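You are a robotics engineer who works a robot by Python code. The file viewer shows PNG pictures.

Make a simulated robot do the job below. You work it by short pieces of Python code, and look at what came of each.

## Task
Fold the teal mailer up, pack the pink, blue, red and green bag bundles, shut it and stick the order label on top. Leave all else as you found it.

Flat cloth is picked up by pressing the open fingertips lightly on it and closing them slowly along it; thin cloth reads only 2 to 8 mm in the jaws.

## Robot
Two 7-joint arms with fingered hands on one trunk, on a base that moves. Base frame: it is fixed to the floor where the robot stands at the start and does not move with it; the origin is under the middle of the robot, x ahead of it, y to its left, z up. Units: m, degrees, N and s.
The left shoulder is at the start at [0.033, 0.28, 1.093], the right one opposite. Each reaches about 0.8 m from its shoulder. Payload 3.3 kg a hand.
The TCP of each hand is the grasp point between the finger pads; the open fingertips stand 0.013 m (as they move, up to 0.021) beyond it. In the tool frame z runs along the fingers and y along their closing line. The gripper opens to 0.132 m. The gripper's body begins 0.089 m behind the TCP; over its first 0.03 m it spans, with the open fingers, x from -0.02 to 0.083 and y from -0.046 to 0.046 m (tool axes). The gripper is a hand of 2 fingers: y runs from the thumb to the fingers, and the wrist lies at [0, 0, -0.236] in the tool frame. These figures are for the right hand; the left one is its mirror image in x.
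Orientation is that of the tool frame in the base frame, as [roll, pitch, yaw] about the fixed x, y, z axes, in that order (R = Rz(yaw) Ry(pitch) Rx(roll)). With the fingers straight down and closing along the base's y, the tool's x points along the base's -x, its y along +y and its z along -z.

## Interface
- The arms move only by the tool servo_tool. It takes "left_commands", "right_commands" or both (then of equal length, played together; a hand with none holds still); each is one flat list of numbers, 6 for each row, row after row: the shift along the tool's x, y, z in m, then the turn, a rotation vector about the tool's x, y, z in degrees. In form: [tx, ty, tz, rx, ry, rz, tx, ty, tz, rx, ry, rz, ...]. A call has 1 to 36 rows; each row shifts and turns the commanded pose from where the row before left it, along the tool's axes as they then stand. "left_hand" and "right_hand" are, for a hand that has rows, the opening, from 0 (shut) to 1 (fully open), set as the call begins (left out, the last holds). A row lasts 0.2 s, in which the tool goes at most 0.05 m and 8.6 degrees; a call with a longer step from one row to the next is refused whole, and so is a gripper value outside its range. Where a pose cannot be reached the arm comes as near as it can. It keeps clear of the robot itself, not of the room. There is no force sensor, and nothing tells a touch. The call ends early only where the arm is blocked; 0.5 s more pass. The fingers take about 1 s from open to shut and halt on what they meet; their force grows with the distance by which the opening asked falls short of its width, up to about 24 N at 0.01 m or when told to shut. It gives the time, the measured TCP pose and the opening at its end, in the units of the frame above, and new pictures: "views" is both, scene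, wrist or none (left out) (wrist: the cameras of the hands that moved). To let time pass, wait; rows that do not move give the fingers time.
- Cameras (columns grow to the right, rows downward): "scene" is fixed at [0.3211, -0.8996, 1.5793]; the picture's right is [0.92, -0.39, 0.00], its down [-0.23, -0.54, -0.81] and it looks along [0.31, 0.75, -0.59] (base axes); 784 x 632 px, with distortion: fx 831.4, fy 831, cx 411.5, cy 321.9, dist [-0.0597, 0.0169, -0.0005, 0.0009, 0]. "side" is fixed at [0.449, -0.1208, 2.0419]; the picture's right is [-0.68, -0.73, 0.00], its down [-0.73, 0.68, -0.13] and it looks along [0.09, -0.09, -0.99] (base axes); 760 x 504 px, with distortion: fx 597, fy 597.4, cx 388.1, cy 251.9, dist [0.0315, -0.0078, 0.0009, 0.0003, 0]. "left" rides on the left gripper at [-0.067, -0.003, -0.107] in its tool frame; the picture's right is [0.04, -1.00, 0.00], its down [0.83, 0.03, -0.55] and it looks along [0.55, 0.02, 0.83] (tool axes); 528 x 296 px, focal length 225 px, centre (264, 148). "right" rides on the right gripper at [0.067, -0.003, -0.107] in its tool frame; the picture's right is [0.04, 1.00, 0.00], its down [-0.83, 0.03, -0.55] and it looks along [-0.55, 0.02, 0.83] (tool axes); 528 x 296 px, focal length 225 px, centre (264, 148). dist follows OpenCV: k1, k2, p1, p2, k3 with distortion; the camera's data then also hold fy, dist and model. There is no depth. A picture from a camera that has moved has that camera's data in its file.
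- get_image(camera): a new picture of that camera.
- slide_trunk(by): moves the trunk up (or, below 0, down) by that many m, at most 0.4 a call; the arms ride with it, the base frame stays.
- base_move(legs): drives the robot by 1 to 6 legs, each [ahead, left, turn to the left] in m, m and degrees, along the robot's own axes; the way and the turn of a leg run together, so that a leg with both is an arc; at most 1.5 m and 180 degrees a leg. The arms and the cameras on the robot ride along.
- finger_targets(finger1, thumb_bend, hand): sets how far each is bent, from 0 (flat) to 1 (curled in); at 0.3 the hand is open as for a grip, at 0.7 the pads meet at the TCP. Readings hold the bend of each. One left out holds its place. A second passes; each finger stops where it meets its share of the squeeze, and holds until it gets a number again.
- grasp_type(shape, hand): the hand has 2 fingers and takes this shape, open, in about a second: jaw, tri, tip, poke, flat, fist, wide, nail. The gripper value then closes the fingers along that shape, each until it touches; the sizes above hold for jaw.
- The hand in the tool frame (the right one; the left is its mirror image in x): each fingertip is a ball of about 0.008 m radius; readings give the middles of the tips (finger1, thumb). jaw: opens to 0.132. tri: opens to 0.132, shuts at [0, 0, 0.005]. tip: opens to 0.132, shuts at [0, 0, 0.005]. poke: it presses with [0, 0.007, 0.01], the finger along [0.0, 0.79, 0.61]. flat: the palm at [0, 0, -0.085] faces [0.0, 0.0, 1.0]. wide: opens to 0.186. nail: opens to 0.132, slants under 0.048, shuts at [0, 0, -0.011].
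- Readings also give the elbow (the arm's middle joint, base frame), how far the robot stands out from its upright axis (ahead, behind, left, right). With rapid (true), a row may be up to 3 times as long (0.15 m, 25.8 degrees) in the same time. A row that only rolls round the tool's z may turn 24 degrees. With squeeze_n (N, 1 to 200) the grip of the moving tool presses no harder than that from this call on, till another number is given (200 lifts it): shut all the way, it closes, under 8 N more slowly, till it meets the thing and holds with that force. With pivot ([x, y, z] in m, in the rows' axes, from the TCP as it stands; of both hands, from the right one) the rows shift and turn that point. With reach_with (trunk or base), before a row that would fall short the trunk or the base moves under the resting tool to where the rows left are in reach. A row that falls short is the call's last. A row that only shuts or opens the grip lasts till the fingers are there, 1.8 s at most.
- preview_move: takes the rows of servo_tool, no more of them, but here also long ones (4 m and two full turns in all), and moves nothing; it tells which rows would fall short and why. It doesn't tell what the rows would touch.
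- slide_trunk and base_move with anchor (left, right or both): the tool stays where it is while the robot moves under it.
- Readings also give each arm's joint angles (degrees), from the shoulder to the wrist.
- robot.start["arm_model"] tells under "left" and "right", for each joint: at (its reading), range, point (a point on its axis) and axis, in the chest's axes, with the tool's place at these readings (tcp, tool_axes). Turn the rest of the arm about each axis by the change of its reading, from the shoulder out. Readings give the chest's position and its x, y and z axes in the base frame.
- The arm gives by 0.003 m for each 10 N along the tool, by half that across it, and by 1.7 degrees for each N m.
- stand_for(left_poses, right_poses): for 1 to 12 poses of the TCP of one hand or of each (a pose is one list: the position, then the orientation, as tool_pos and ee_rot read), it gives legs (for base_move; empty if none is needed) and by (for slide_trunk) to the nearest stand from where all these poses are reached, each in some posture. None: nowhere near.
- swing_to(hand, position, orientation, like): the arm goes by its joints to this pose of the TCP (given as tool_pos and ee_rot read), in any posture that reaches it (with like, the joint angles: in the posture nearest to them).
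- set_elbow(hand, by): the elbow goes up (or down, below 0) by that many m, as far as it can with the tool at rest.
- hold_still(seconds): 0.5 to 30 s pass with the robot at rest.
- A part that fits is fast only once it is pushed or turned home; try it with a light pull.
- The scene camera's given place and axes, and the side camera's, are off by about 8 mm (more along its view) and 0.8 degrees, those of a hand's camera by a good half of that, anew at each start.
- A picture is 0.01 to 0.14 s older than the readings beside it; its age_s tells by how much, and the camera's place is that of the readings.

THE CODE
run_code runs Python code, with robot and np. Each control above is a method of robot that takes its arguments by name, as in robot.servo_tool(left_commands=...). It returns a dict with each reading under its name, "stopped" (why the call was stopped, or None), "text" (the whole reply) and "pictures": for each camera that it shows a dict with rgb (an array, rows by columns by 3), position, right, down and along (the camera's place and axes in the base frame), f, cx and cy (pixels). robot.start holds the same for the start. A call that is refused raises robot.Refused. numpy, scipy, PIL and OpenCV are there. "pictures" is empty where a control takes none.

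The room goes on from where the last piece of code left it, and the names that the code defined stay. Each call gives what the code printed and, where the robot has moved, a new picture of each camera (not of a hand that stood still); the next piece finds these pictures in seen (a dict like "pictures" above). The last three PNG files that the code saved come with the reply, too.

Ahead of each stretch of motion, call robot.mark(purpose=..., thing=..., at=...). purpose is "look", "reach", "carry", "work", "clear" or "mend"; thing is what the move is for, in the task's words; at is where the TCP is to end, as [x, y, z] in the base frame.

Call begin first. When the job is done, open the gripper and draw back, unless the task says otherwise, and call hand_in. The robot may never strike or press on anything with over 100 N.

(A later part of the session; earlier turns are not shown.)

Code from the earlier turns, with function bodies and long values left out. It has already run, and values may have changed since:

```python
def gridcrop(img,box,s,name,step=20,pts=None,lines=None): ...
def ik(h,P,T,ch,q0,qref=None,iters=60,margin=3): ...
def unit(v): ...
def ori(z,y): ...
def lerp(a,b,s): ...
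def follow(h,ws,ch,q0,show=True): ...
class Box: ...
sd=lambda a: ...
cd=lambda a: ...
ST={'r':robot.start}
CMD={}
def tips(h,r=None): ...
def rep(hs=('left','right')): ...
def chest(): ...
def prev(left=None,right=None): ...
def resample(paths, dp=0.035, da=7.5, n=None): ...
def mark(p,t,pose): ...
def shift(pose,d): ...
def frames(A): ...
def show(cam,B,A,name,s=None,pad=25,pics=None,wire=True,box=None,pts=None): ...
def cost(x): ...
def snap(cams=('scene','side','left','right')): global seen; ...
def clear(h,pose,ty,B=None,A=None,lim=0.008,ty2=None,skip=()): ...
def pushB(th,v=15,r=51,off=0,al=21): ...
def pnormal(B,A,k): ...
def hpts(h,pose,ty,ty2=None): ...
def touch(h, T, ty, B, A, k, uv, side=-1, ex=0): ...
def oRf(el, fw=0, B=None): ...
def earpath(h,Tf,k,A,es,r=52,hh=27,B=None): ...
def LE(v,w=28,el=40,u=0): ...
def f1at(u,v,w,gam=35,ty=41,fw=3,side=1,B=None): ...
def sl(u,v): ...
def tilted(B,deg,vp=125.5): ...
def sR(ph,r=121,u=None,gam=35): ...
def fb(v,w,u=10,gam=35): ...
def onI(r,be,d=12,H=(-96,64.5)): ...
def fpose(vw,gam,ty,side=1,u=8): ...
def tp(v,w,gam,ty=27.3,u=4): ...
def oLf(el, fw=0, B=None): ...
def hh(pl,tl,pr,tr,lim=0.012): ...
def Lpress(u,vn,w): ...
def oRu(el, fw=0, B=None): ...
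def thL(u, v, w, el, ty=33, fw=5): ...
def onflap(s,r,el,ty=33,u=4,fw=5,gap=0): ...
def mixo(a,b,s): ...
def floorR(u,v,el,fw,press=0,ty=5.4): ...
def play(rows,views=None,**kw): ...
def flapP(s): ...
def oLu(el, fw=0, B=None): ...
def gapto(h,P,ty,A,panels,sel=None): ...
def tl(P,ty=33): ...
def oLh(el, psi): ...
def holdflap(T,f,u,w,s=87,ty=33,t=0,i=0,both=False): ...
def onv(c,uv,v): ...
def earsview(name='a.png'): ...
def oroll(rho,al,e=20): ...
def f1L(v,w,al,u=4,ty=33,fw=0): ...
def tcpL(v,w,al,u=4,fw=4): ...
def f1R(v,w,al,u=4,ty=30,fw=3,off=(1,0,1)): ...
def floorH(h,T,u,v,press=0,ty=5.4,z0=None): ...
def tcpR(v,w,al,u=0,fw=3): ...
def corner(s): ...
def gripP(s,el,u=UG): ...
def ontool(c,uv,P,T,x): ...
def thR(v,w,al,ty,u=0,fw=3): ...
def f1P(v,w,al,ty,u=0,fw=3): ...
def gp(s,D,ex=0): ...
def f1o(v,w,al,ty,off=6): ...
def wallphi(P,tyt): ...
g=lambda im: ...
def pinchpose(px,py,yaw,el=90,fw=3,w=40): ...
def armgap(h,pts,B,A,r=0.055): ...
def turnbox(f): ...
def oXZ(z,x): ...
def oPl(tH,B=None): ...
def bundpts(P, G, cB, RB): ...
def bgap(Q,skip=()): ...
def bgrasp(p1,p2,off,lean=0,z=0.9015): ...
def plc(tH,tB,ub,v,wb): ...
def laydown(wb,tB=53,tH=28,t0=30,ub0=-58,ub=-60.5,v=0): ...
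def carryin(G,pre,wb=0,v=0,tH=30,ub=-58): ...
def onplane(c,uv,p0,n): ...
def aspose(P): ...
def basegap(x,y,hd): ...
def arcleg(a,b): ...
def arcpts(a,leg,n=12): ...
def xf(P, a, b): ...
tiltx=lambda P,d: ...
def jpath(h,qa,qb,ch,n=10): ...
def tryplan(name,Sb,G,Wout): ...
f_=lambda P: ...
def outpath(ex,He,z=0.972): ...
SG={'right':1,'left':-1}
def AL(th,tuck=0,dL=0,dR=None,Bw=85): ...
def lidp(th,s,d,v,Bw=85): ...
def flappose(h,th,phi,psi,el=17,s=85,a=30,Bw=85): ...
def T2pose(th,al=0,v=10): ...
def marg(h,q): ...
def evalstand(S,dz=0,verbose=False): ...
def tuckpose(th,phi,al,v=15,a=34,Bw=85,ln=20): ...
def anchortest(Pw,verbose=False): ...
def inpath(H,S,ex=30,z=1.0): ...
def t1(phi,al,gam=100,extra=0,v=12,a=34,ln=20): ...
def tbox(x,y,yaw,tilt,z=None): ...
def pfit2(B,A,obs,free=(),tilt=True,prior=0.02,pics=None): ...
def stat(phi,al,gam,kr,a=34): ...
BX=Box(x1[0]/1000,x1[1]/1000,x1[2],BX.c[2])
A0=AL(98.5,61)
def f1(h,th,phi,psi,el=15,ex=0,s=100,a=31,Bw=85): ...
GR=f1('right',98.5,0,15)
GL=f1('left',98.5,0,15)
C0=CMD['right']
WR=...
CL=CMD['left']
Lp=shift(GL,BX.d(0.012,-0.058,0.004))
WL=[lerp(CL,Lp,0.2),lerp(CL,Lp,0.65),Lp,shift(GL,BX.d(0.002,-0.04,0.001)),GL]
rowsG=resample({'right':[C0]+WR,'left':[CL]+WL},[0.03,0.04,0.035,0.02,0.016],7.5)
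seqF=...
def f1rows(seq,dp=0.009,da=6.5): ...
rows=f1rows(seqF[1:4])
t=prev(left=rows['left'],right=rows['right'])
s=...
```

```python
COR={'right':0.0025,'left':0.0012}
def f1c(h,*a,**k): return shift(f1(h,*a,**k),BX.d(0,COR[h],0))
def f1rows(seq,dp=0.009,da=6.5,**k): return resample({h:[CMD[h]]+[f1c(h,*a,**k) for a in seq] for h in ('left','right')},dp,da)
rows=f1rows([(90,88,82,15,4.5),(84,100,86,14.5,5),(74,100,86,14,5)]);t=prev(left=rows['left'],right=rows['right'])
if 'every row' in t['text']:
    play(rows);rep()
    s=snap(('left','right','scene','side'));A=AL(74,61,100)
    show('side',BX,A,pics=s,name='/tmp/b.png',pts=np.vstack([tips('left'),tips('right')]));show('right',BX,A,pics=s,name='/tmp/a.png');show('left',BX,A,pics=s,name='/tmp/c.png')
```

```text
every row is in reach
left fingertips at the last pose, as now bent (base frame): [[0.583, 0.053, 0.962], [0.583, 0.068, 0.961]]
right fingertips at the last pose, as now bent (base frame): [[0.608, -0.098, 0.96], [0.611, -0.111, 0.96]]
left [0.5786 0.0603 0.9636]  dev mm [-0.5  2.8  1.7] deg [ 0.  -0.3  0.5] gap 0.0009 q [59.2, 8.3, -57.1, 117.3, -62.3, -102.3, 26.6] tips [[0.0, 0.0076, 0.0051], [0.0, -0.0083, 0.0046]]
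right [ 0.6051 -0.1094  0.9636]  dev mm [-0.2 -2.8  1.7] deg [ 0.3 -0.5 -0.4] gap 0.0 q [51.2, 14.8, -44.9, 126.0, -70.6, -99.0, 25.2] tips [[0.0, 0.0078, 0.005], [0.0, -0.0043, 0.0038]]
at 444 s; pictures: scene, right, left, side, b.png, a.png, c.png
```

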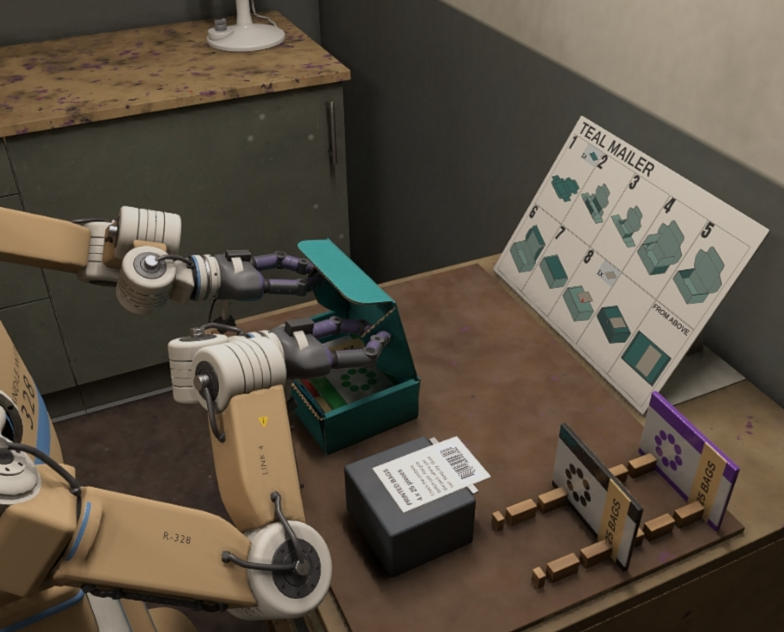

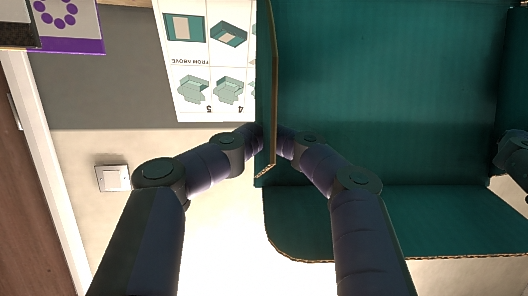

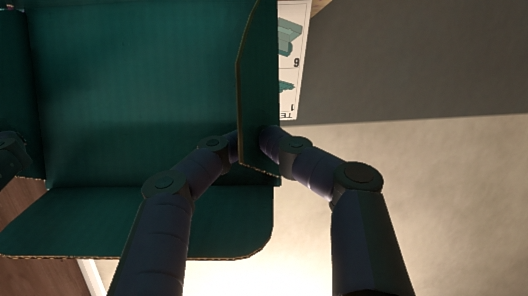

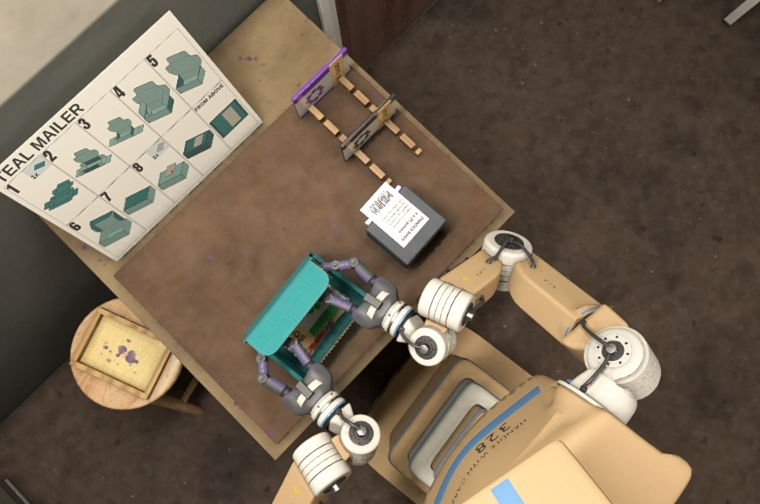

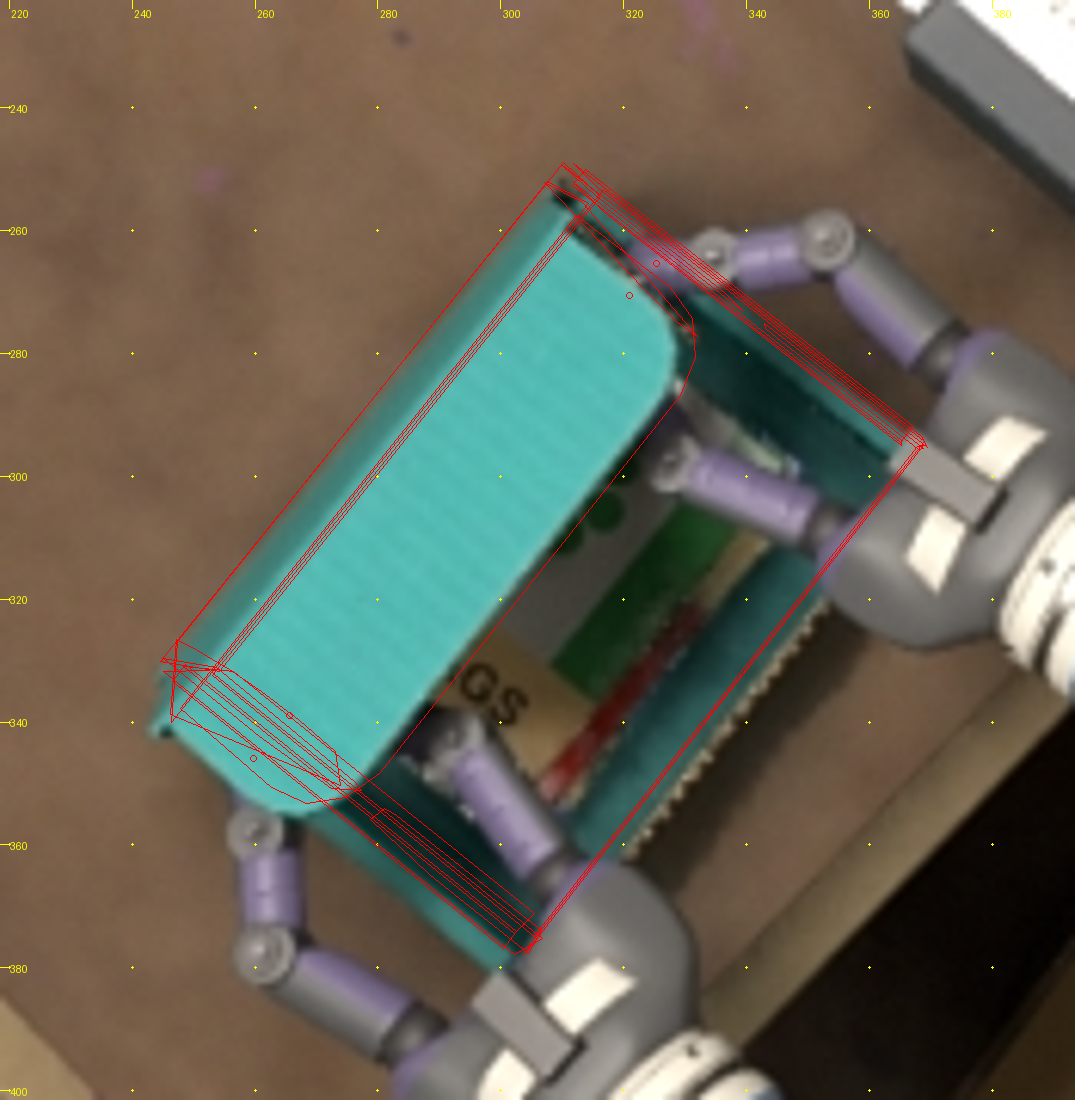

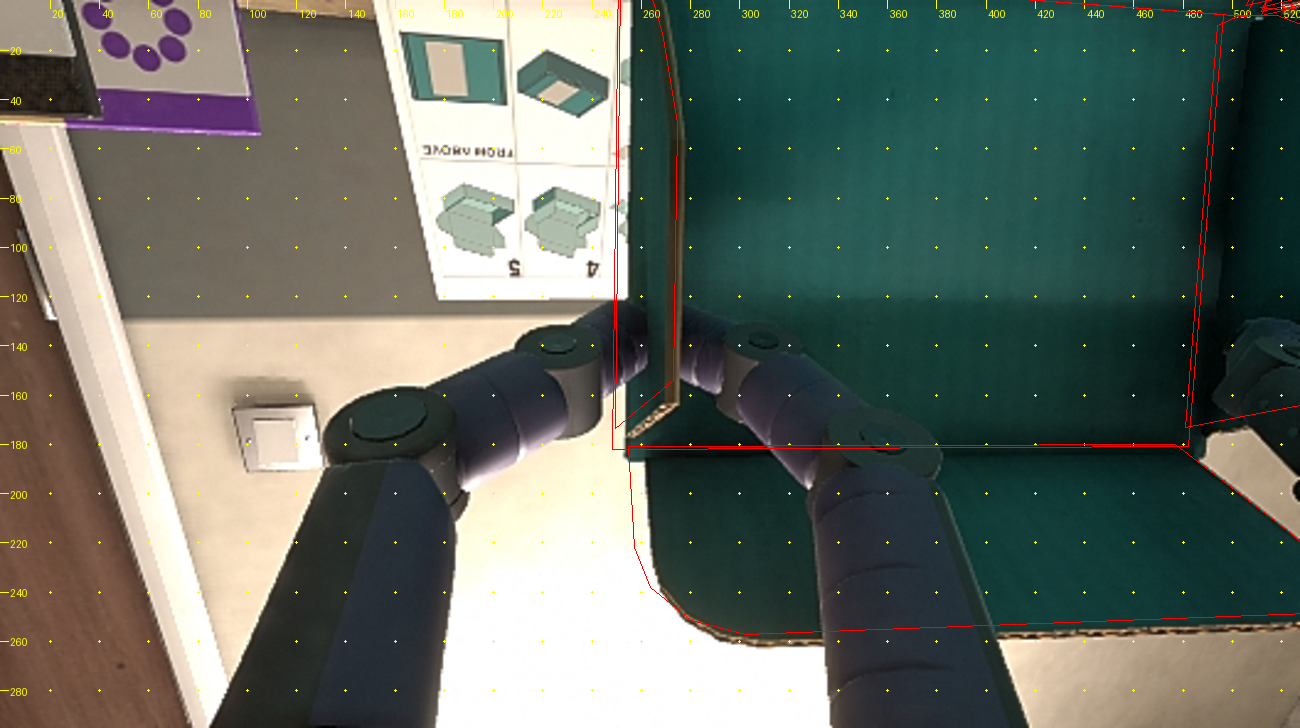

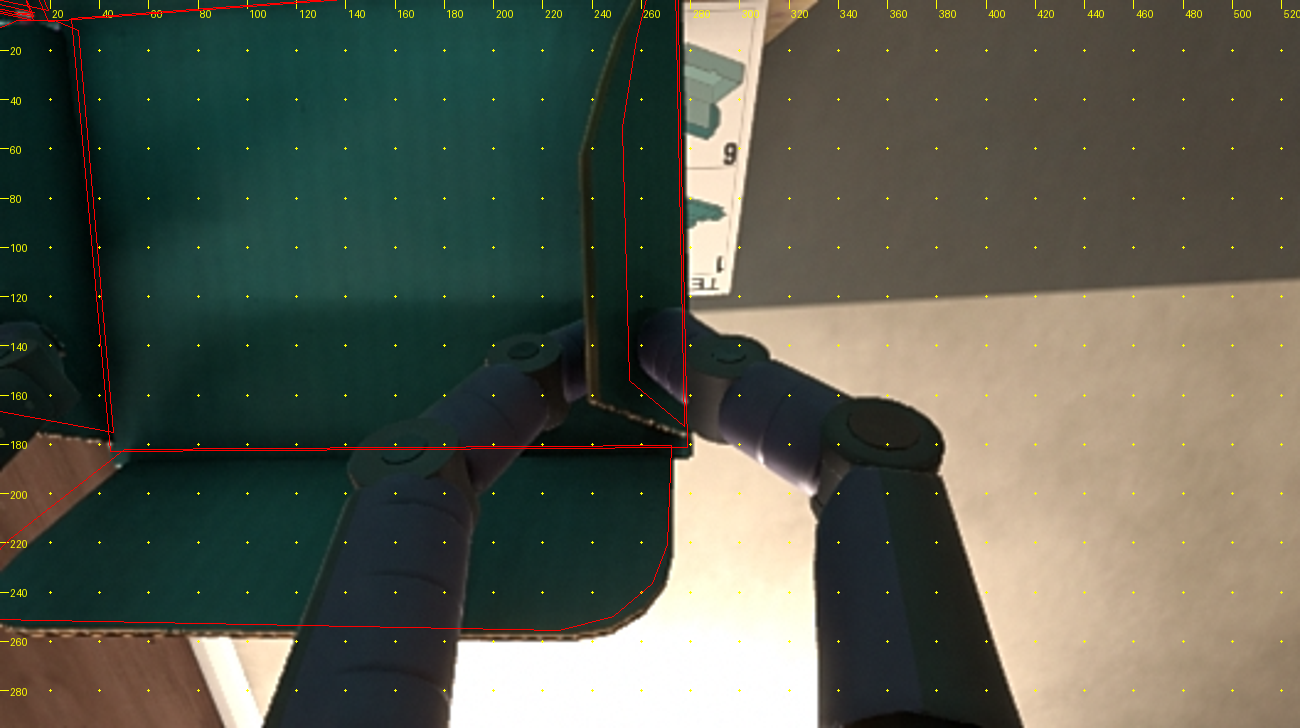

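```python
gridcrop(g(s['scene']['rgb']),(280,230,440,460),5.2,'/tmp/a.png',step=10)
```

```text
at 444 s; pictures: a.png
```

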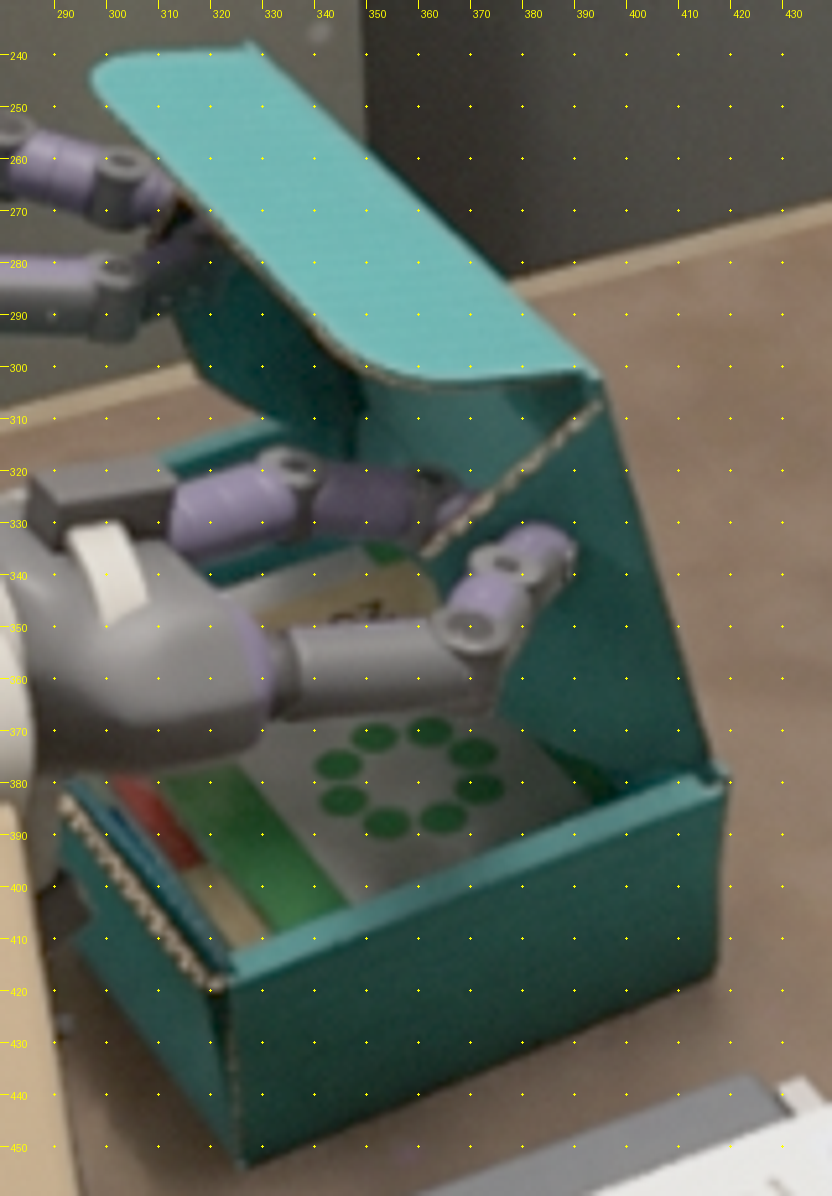

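```python
obs=[('scene','sL',69,167,(324,418.5)),('scene','sL',-69,167,(419,381)),('scene','base',69,103.5,(326,454)),('scene','base',-69,103.5,(417,416.5)),('scene','F',132,100.5,(320.5,419.5)),
 ('scene','dL',-242,146.5,(360.5,336.5)),('scene','lid',-267,92.5,(395,302)),('scene','lid',-267,-92.5,(327,238)),('scene','dR',-193,-146.5,(317.5,301.5)),
 ('right','lid',-267,92.5,(254.5,184)),('right','dL',-242,146.5,(274,163.5)),('right','lid',-267,-92.5,(488,184)),
 ('left','lid',-267,-92.5,(278.5,183.5)),('left','dR',-242,-146.5,(239,161.5)),('left','dR',-193,-146.5,(236,60)),('left','lid',-267,92.5,(46,187)),
 ('side','lid',-267,-92.5,(243.5,341))]
B1,A1,x1=pfit2(BX,AL(74,61,100),obs,free=('lid','dL','dR','B'),pics=s)
print('theta',180-A1['B']-A1['lid'])
def lidloc(B,A,P):
    M=frames(A)['lid'];q=np.linalg.inv(M)@np.r_[B.loc(P),1];return np.array([-q[0]-133,q[1],q[2]])
for h in ('left','right'): print(h,lidloc(B1,A1,tips(h).mean(0)).round(1))
```

```text
box [ 0.5736 -0.0228] yaw -171.03 tilt -0.0 {'lid': 17.0, 'dL': 97.1, 'dR': 112.2, 'B': 86.6} res [ 0.1 -0.6 -1.9  0.4  1.5  0.4  0.3  0.7  0.1 -0.6 -0.8 -0.6 -1.   1.6 -0.9  1.  -0.4  0.9 -2.2  0.9 -0.3 -0.3 -1.9 -0.7  4.   0.5  0.6  0.  -0.5  0.3  0.5
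 -1.3  2.1  0.7]
theta 76.39742176759204
left [ 98.5 -81.4  26.9]
right [98.8 88.4 27.7]
at 444 s; pictures: none, as the robot has not moved
```

```python
BX=Box(x1[0]/1000,x1[1]/1000,x1[2],BX.c[2])
LOC={h:lidloc(B1,A1,tips(h).mean(0)) for h in ('left','right')}
CL0={h:CMD[h] for h in ('left','right')};CV={h:BX.loc(CMD[h][0]+CMD[h][1]@np.array([0,0,0.0045])) for h in CL0};print(CV)
def f2(h,th,psi,el,dv=0,Bw=87.5,dz=0):
    sg=SG[h];q=lidp(th,LOC[h][0],LOC[h][2],CV[h][1]+sg*dv,Bw)+[0,0,dz]
    T=oXZ(-BX.d(cd(el)*sd(psi),sg*cd(el)*cd(psi),sd(el)),[0,0,-sg]);return (BX.p(*q)-T@np.array([0,0,0.0045]),T)
print([BX.loc(f2(h,76.4,86,14,0,86.6)[0])-BX.loc(CMD[h][0]) for h in CL0])
seq2=[(66,85,13,0,87,-2),(55,84,12,0,87.5,-2),(45,83,10.5,0,88,-2)]
rows=resample({h:[CMD[h]]+[f2(h,*a) for a in seq2] for h in CL0},0.011,6)
t=prev(left=rows['left'],right=rows['right'])
if 'every row' in t['text']:
    mark('work','teal mailer lid',f2('right',36,82,9))
    play(rows);rep()
    s=snap(('left','right','scene','side'));A=AL(45,61,97,112,88)
    show('scene',BX,A,pics=s,name='/tmp/a.png');show('right',BX,A,pics=s,name='/tmp/b.png');show('left',BX,A,pics=s,name='/tmp/c.png')
```

```text
{'left': array([-22.2634, -78.1386, 150.7177]), 'right': array([-22.5671,  87.3949, 150.7177])}
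[array([-1.2238, -0.008 ,  1.8496]), array([-0.0751, -0.008 ,  1.9843])]
every row is in reach
left fingertips at the last pose, as now bent (base frame): [[0.544, 0.045, 0.923], [0.543, 0.06, 0.923]]
right fingertips at the last pose, as now bent (base frame): [[0.568, -0.104, 0.92], [0.569, -0.116, 0.921]]
left [0.5391 0.0539 0.9259]  dev mm [-0.7  2.4  3.1] deg [-0.2 -0.6  0.9] gap 0.001 q [60.4, 12.2, -72.7, 122.7, -67.2, -108.2, 45.3] tips [[0.0, 0.0076, 0.0051], [0.0, -0.0083, 0.0046]]
right [ 0.5663 -0.1148  0.926 ]  dev mm [ 1.4 -1.6  3.6] deg [ 0.2 -0.9 -0.3] gap 0.0 q [57.4, 22.8, -67.7, 131.6, -71.6, -105.0, 46.8] tips [[0.0, 0.0078, 0.005], [0.0, -0.0043, 0.0038]]
at 446 s; pictures: scene, right, left, side, a.png, b.png, c.png
```

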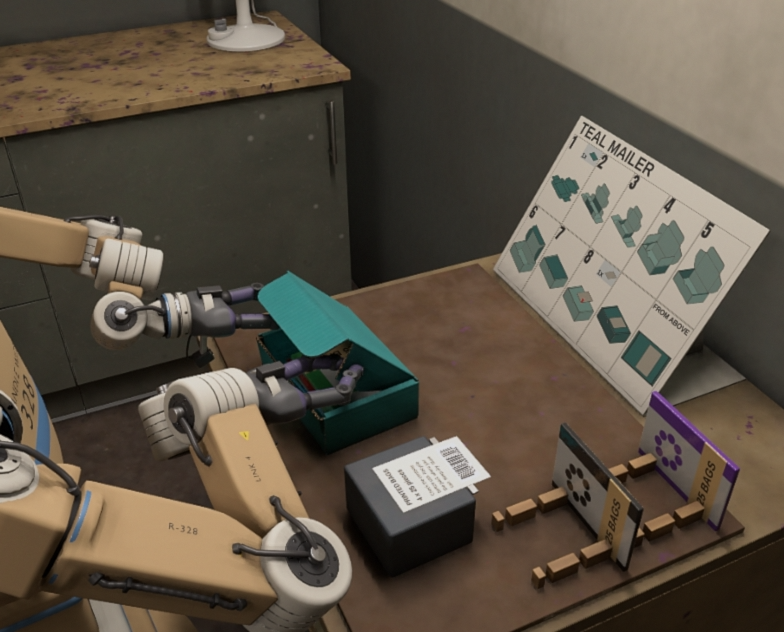

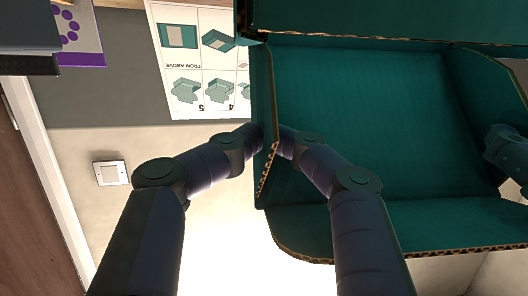

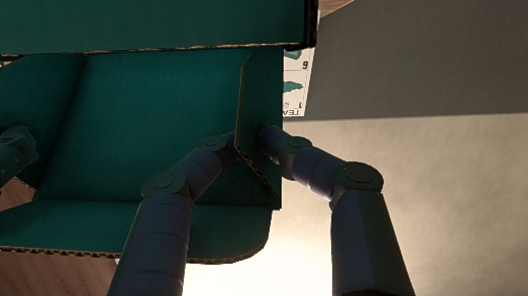

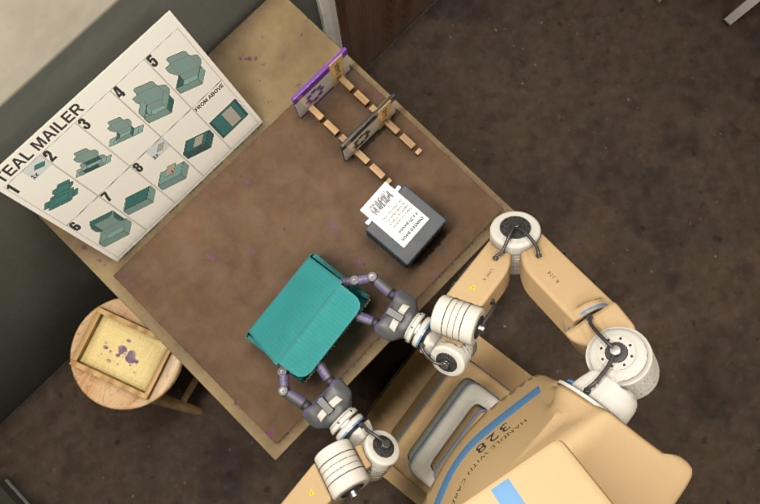

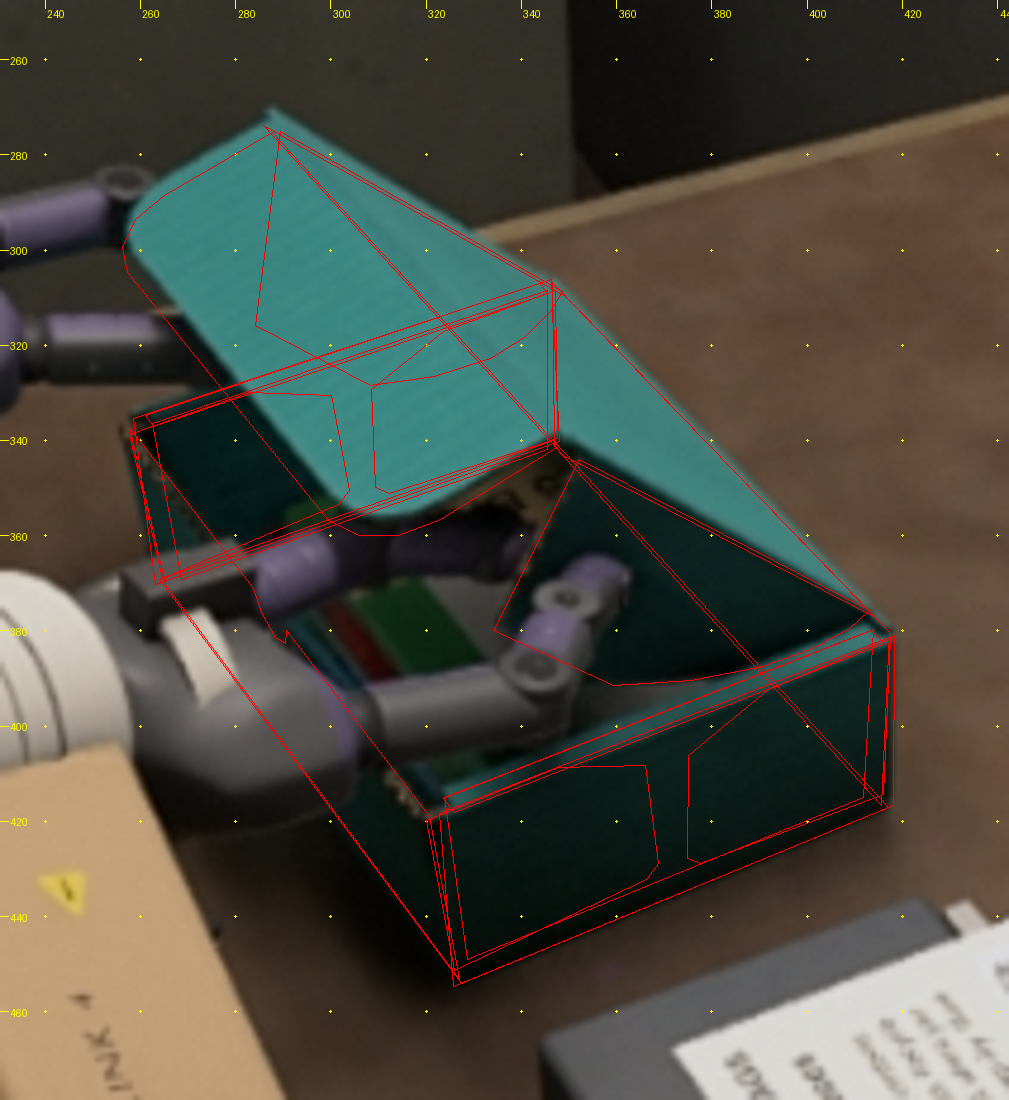

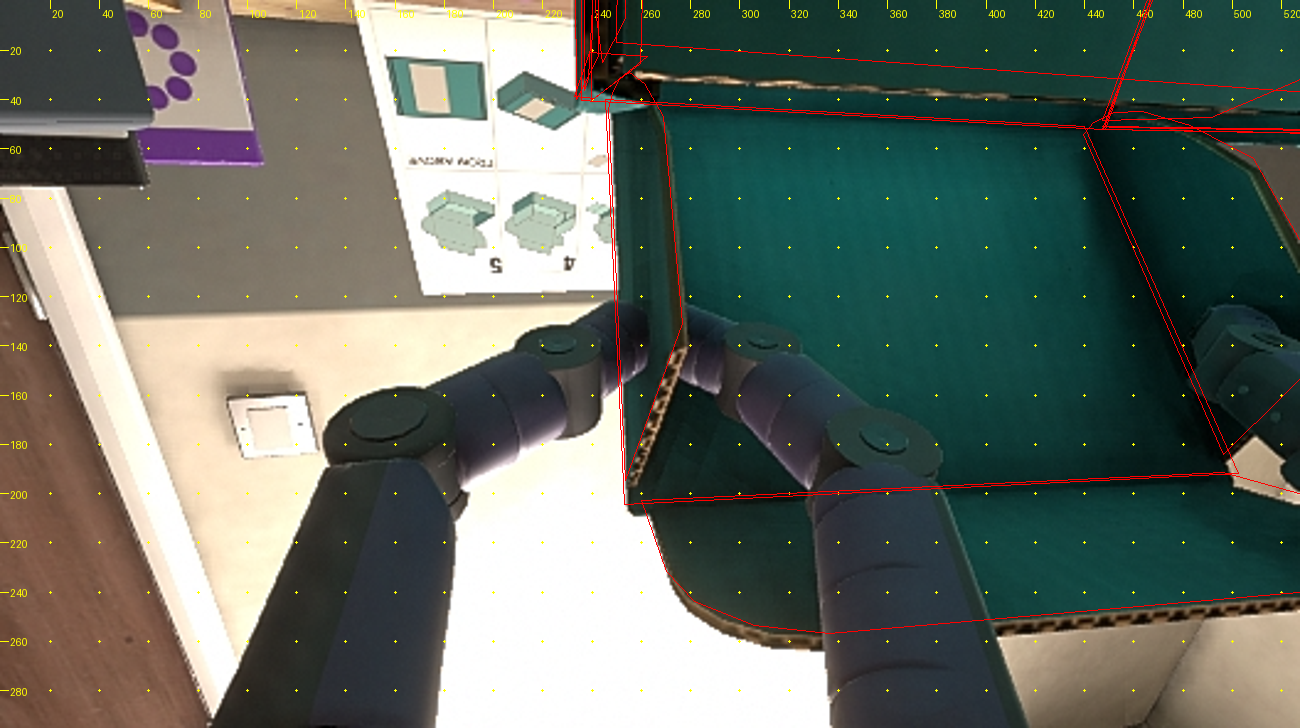

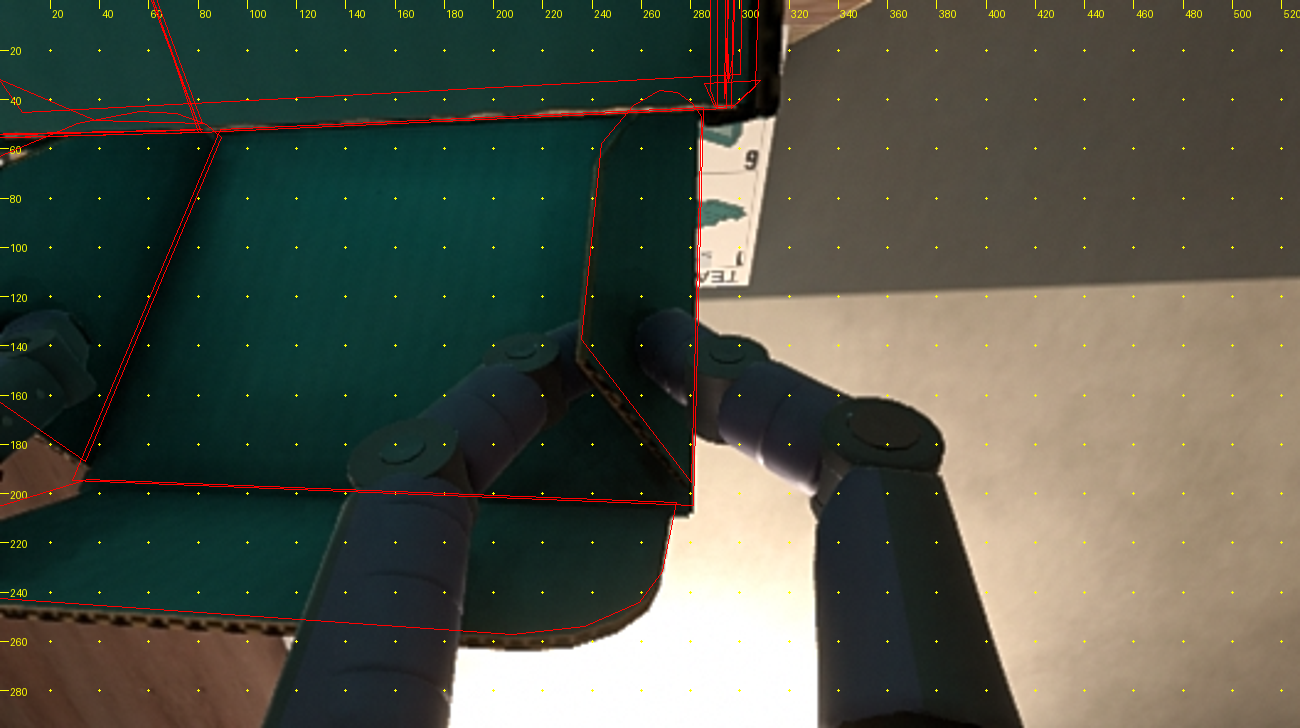

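```python
print(ST['r']['right_elbow'],ST['r']['left_elbow'])
Wl={h:[f2(h,39,81,7.5,0,88.5,-3),f2(h,34,80,5.5,1,89,-3.5),f2(h,33.5,80,5.5,{'right':5.5,'left':13}[h],89,-3)] for h in CL0}
rows=resample({h:[CMD[h]]+Wl[h] for h in CL0},0.008,6)
for h in CL0: print(clear(h,Wl[h][-1],7,BX,AL(34,61,88,88,89),lim=0.015,skip=('dL','dR')))
t=prev(left=rows['left'],right=rows['right'])
if 'every row' in t['text']:
    play(rows);rep();print(ST['r']['right_elbow'])
    s=snap(('left','right','scene','side'));A=AL(34,61,88,88,89)
    show('scene',BX,A,pics=s,name='/tmp/a.png');show('right',BX,A,pics=s,name='/tmp/b.png');show('left',BX,A,pics=s,name='/tmp/c.png')
```

```text
[0.4027, -0.3996, 0.9362] [0.3063, 0.2826, 0.9403]
['tuck/fprox 3']
['tuck/fprox 4']
every row is in reach
left fingertips at the last pose, as now bent (base frame): [[0.533, 0.057, 0.903], [0.532, 0.072, 0.903]]
right fingertips at the last pose, as now bent (base frame): [[0.559, -0.111, 0.9], [0.561, -0.123, 0.901]]
left [0.5252 0.0634 0.9045]  dev mm [-3.2  0.3  1.8] deg [ 0.  -0.4 -0.1] gap 0.0006 q [70.8, 15.4, -93.2, 123.9, -66.4, -110.7, 63.7] tips [[0.0, 0.0076, 0.0051], [0.0002, -0.0074, 0.0033]]
right [ 0.5568 -0.1208  0.9041]  dev mm [ 0.2 -0.5  1.9] deg [ 0.4 -0.6 -0.3] gap 0.0 q [68.4, 24.1, -90.2, 129.9, -74.3, -111.3, 69.3] tips [[0.0, 0.0078, 0.005], [0.0, -0.0043, 0.0038]]
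[0.4227, -0.4016, 0.9746]
at 447 s; pictures: scene, right, left, side, a.png, b.png, c.png
```

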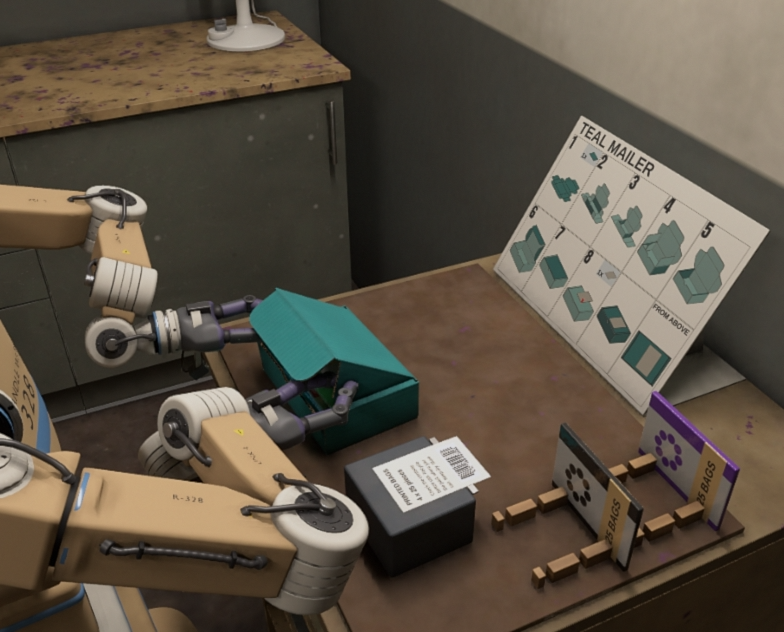

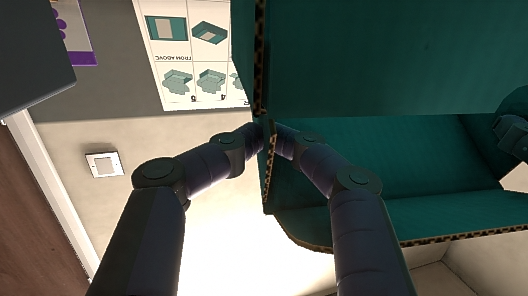

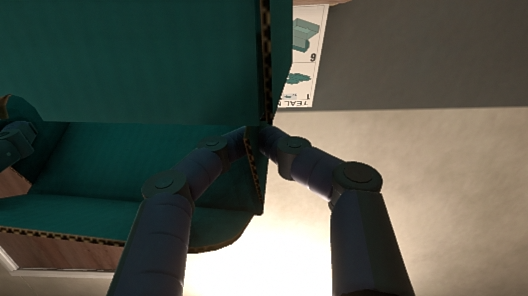

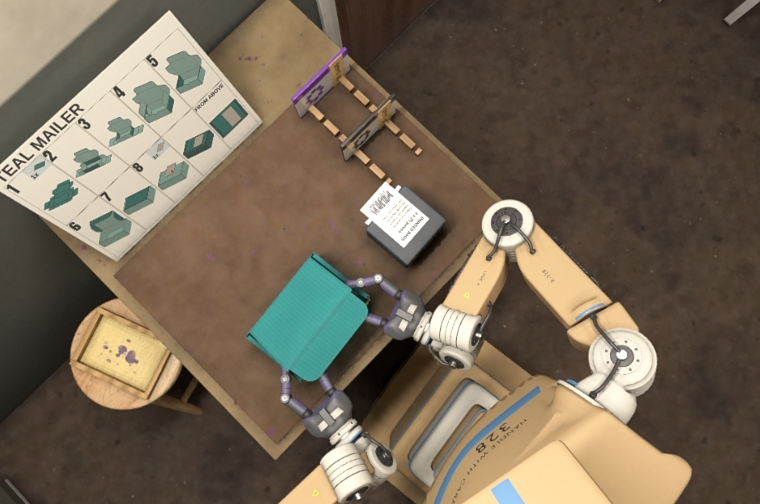

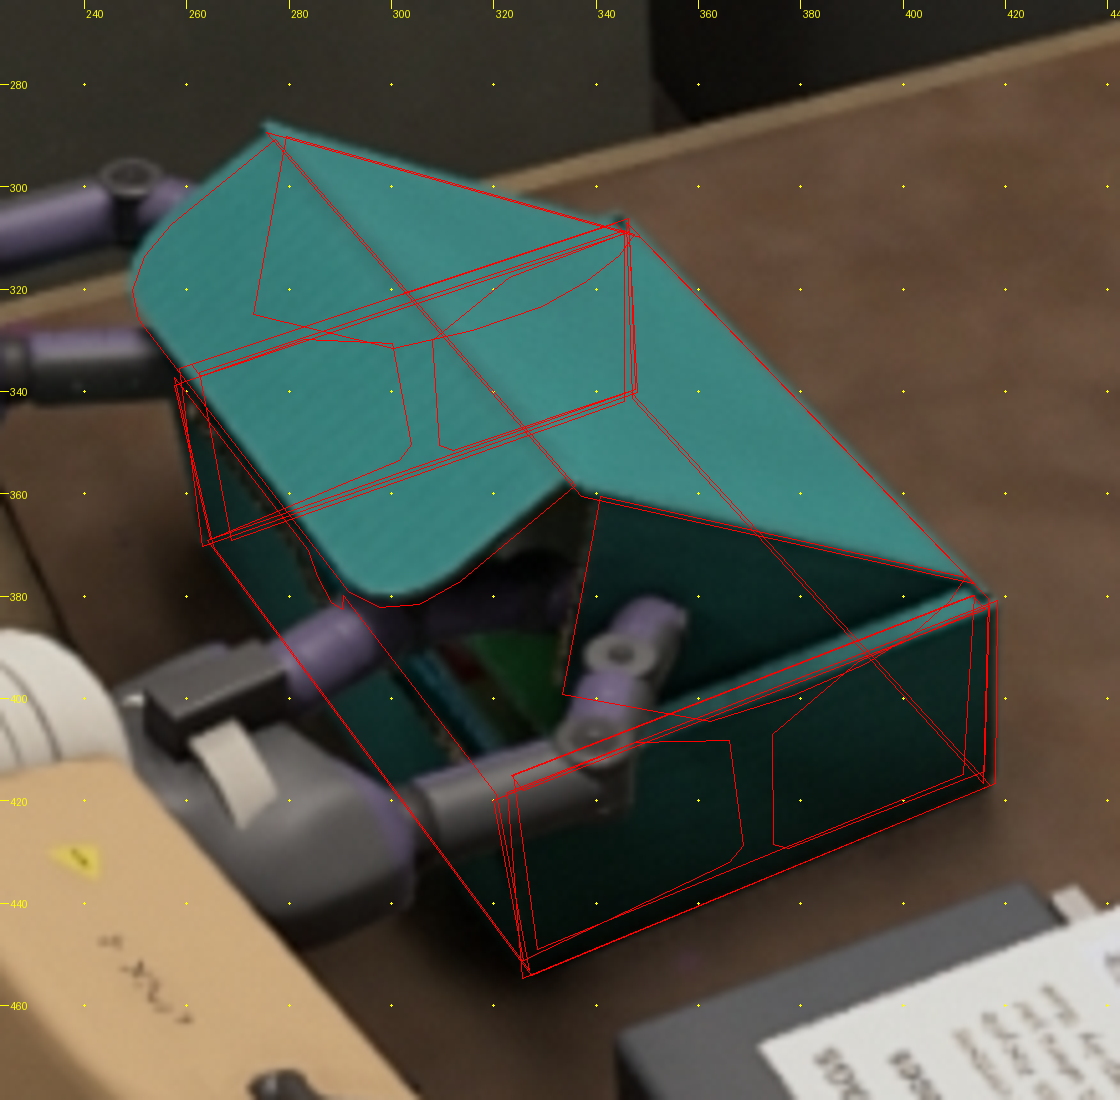

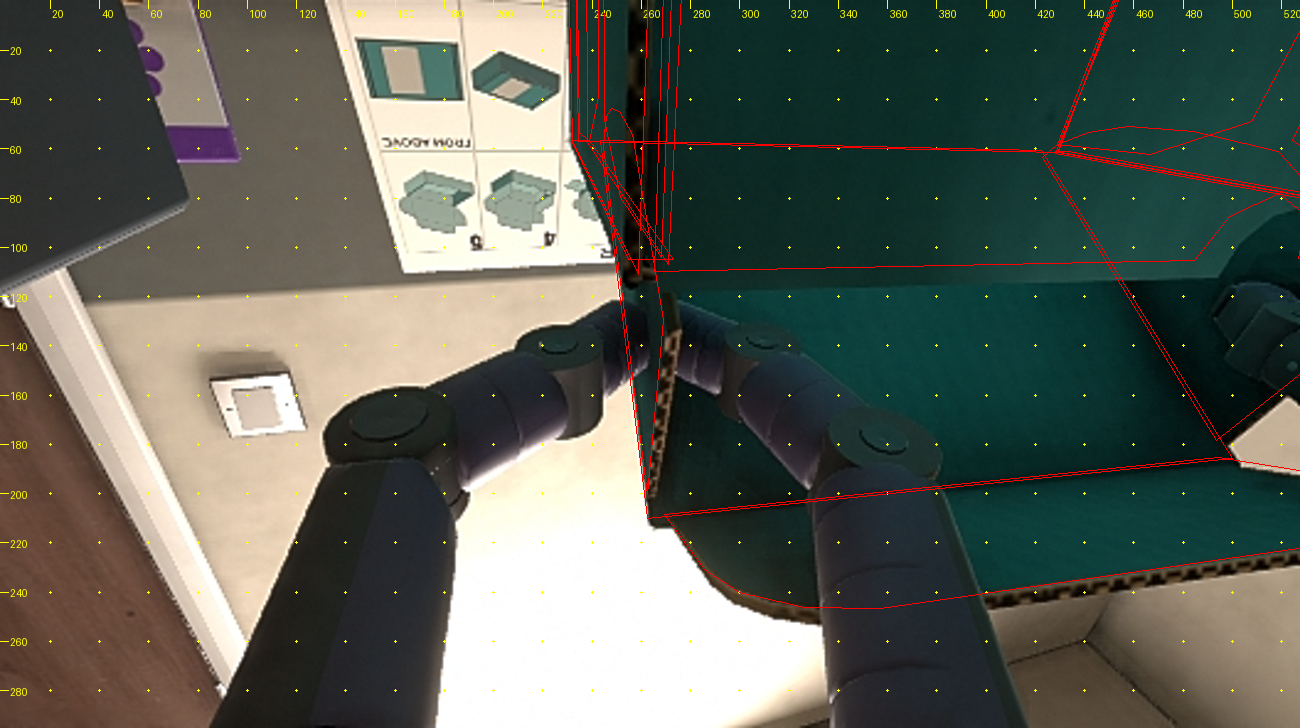

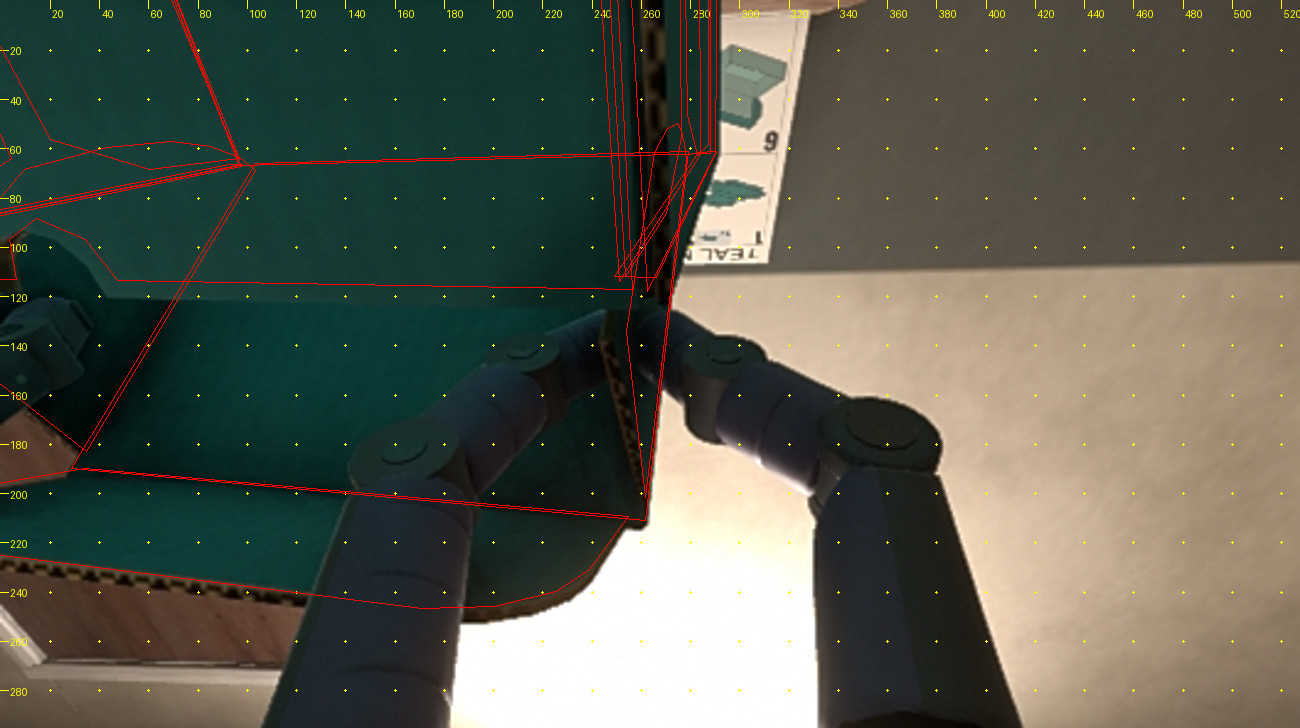

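```python
def sidep(h,u,v,w,psi,el):
    sg=SG[h];return (BX.p(u,sg*v,w),oXZ(-BX.d(cd(el)*sd(psi),sg*cd(el)*cd(psi),sd(el)),[0,0,-sg]))
def roof(th,phi,a=33,b=32,v=5,off=10.3,ln=12,Bw=89):
    Cl=lidp(th,134-b,-off,v,Bw);Ct=lidp(th,134+a*cd(phi)+off*sd(phi),a*sd(phi)-off*cd(phi),v,Bw)
    y=unit(Ct-Cl);z0=np.array([y[2],0,-y[0]]);z=z0*cd(ln)+np.array([0,-1.,0])*sd(ln);T=ori(BX.d(*z),BX.d(*y))
    return (BX.p(*(Cl+Ct)/2)-T@np.array([0,0,0.005]),T),np.linalg.norm(Ct-Cl)/2
A2=AL(34.5,60,89,89,89)
R0,ty0=roof(34.5,60,off=12.5);print(ty0,R0[1].round(2),BX.loc(R0[0]),BX.loc(CMD['right'][0]))
S3=sidep('right',70,138,106,50,12)
WR=[sidep('right',46,96,93,73,5.5),sidep('right',62,105,96,62,7),S3,(BX.p(62,125,160),mixo(S3[1],R0[1],0.38)),(BX.p(50,55,180),mixo(S3[1],R0[1],0.8)),shift(R0,-R0[1][:,2]*0.024),R0]
rowsR=resample({'right':[CMD['right']]+WR},[0.016,0.02,0.03,0.04,0.04,0.03,0.014],7.8)['right'];print(len(rowsR))
for i,P in enumerate(rowsR): print(i,BX.loc(P[0]).round(0),clear('right',P,16.4 if i<7 else ty0,BX,A2,lim=0.01),hh(CMD['left'],7,P,ty0,0.03))
prev(right=rowsR)
for th,phi in ((34,61),(33,80),(31,103),(21,103)):
    P,ty=roof(th,phi);print(th,phi,round(ty,1),BX.loc(P[0]).round(1),'tilt',round(np.degrees(np.arcsin(-P[1][2,1])),1),clear('right',P,ty,BX,AL(th,phi,88,88,89),lim=0.008),ik('right',*P,chest(),[125,0,-110,80,-60,20,-10])[:2])
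```

```text
34.39673415147763 [[ 0.14 -0.99 -0.1 ]
 [-0.97 -0.16  0.19]
 [-0.21  0.07 -0.98]] [ 40.825    6.0396 138.643 ] [32.0019 93.6728 92.1414]
17
0 [47. 96. 93.] ['tuck/fmid 8', 'dL/ftip 4'] 
1 [ 57. 102.  95.] ['tuck/fmid 9', 'dL/ftip 6'] 
2 [ 65. 116.  99.] [] 
3 [ 69. 135. 105.] [] 
4 [ 68. 135. 117.] [] 
5 [ 66. 132. 130.] [] 
6 [ 65. 129. 143.] [] 
7 [ 63. 126. 155.] [] 
8 [ 60. 115. 163.] [] 
9 [ 58. 100. 167.] [] 
10 [ 55.  85. 171.] [] 
11 [ 53.  70. 176.] [] 
12 [ 50.  55. 180.] [] 
13 [ 45.  35. 172.] [] 
14 [ 40.  15. 164.] [] 
15 [ 40.   9. 152.] [] 
16 [ 41.   6. 139.] ['lid/ttip 4', 'tuck/ftip 4'] 
right hand would fall short: row 4, 5, 6, 7, 8, 9, 10, 11, 12, 13, 14, 15, 16 (row 4: joint 3, 5 at its end (1 is at the shoulder); short by 0.015 m and 5.0 degrees; another posture of the arm reaches the last pose; with reach_with the robot looks for a place from which the rows are in reach)
right fingertips at the last pose, as now bent (base frame): [[0.526, -0.035, 0.943], [0.538, -0.034, 0.944]]
34 61 33.2 [ 41.6   6.  135.5] tilt -3.1 ['lid/ttip 2', 'tuck/ftip 2'] (array([ 126.9881,   -5.0935, -119.425 ,   63.1882,  -62.1441,   50.757 ,  -13.629 ]), np.float64(2.556796196264022e-16))
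33 80 31.5 [ 41.7   6.  128.1] tilt 7.6 ['lid/ttip 2', 'tuck/ftip 2'] (array([ 126.0721,    2.6667, -109.0803,   80.688 ,  -63.1294,   29.2428,   -6.1053]), np.float64(2.4436130222342246e-16))
31 103 28.3 [ 40.1   6.  118.9] tilt 21.3 ['lid/ttip 2', 'tuck/ftip 2'] (array([ 125.1413,    6.7143, -104.9911,   98.1736,  -62.9795,    7.556 ,    3.2431]), np.float64(3.196220864063445e-16))
21 103 28.3 [48.1  6.  98.9] tilt 31.3 ['lid/ttip 2', 'tuck/ftip 2'] (array([ 123.6238,    5.8461, -105.9929,  110.7501,  -63.7526,   -9.7215,   12.9083]), np.float64(5.629084815424193e-16))
at 447 s; pictures: scene, side
```

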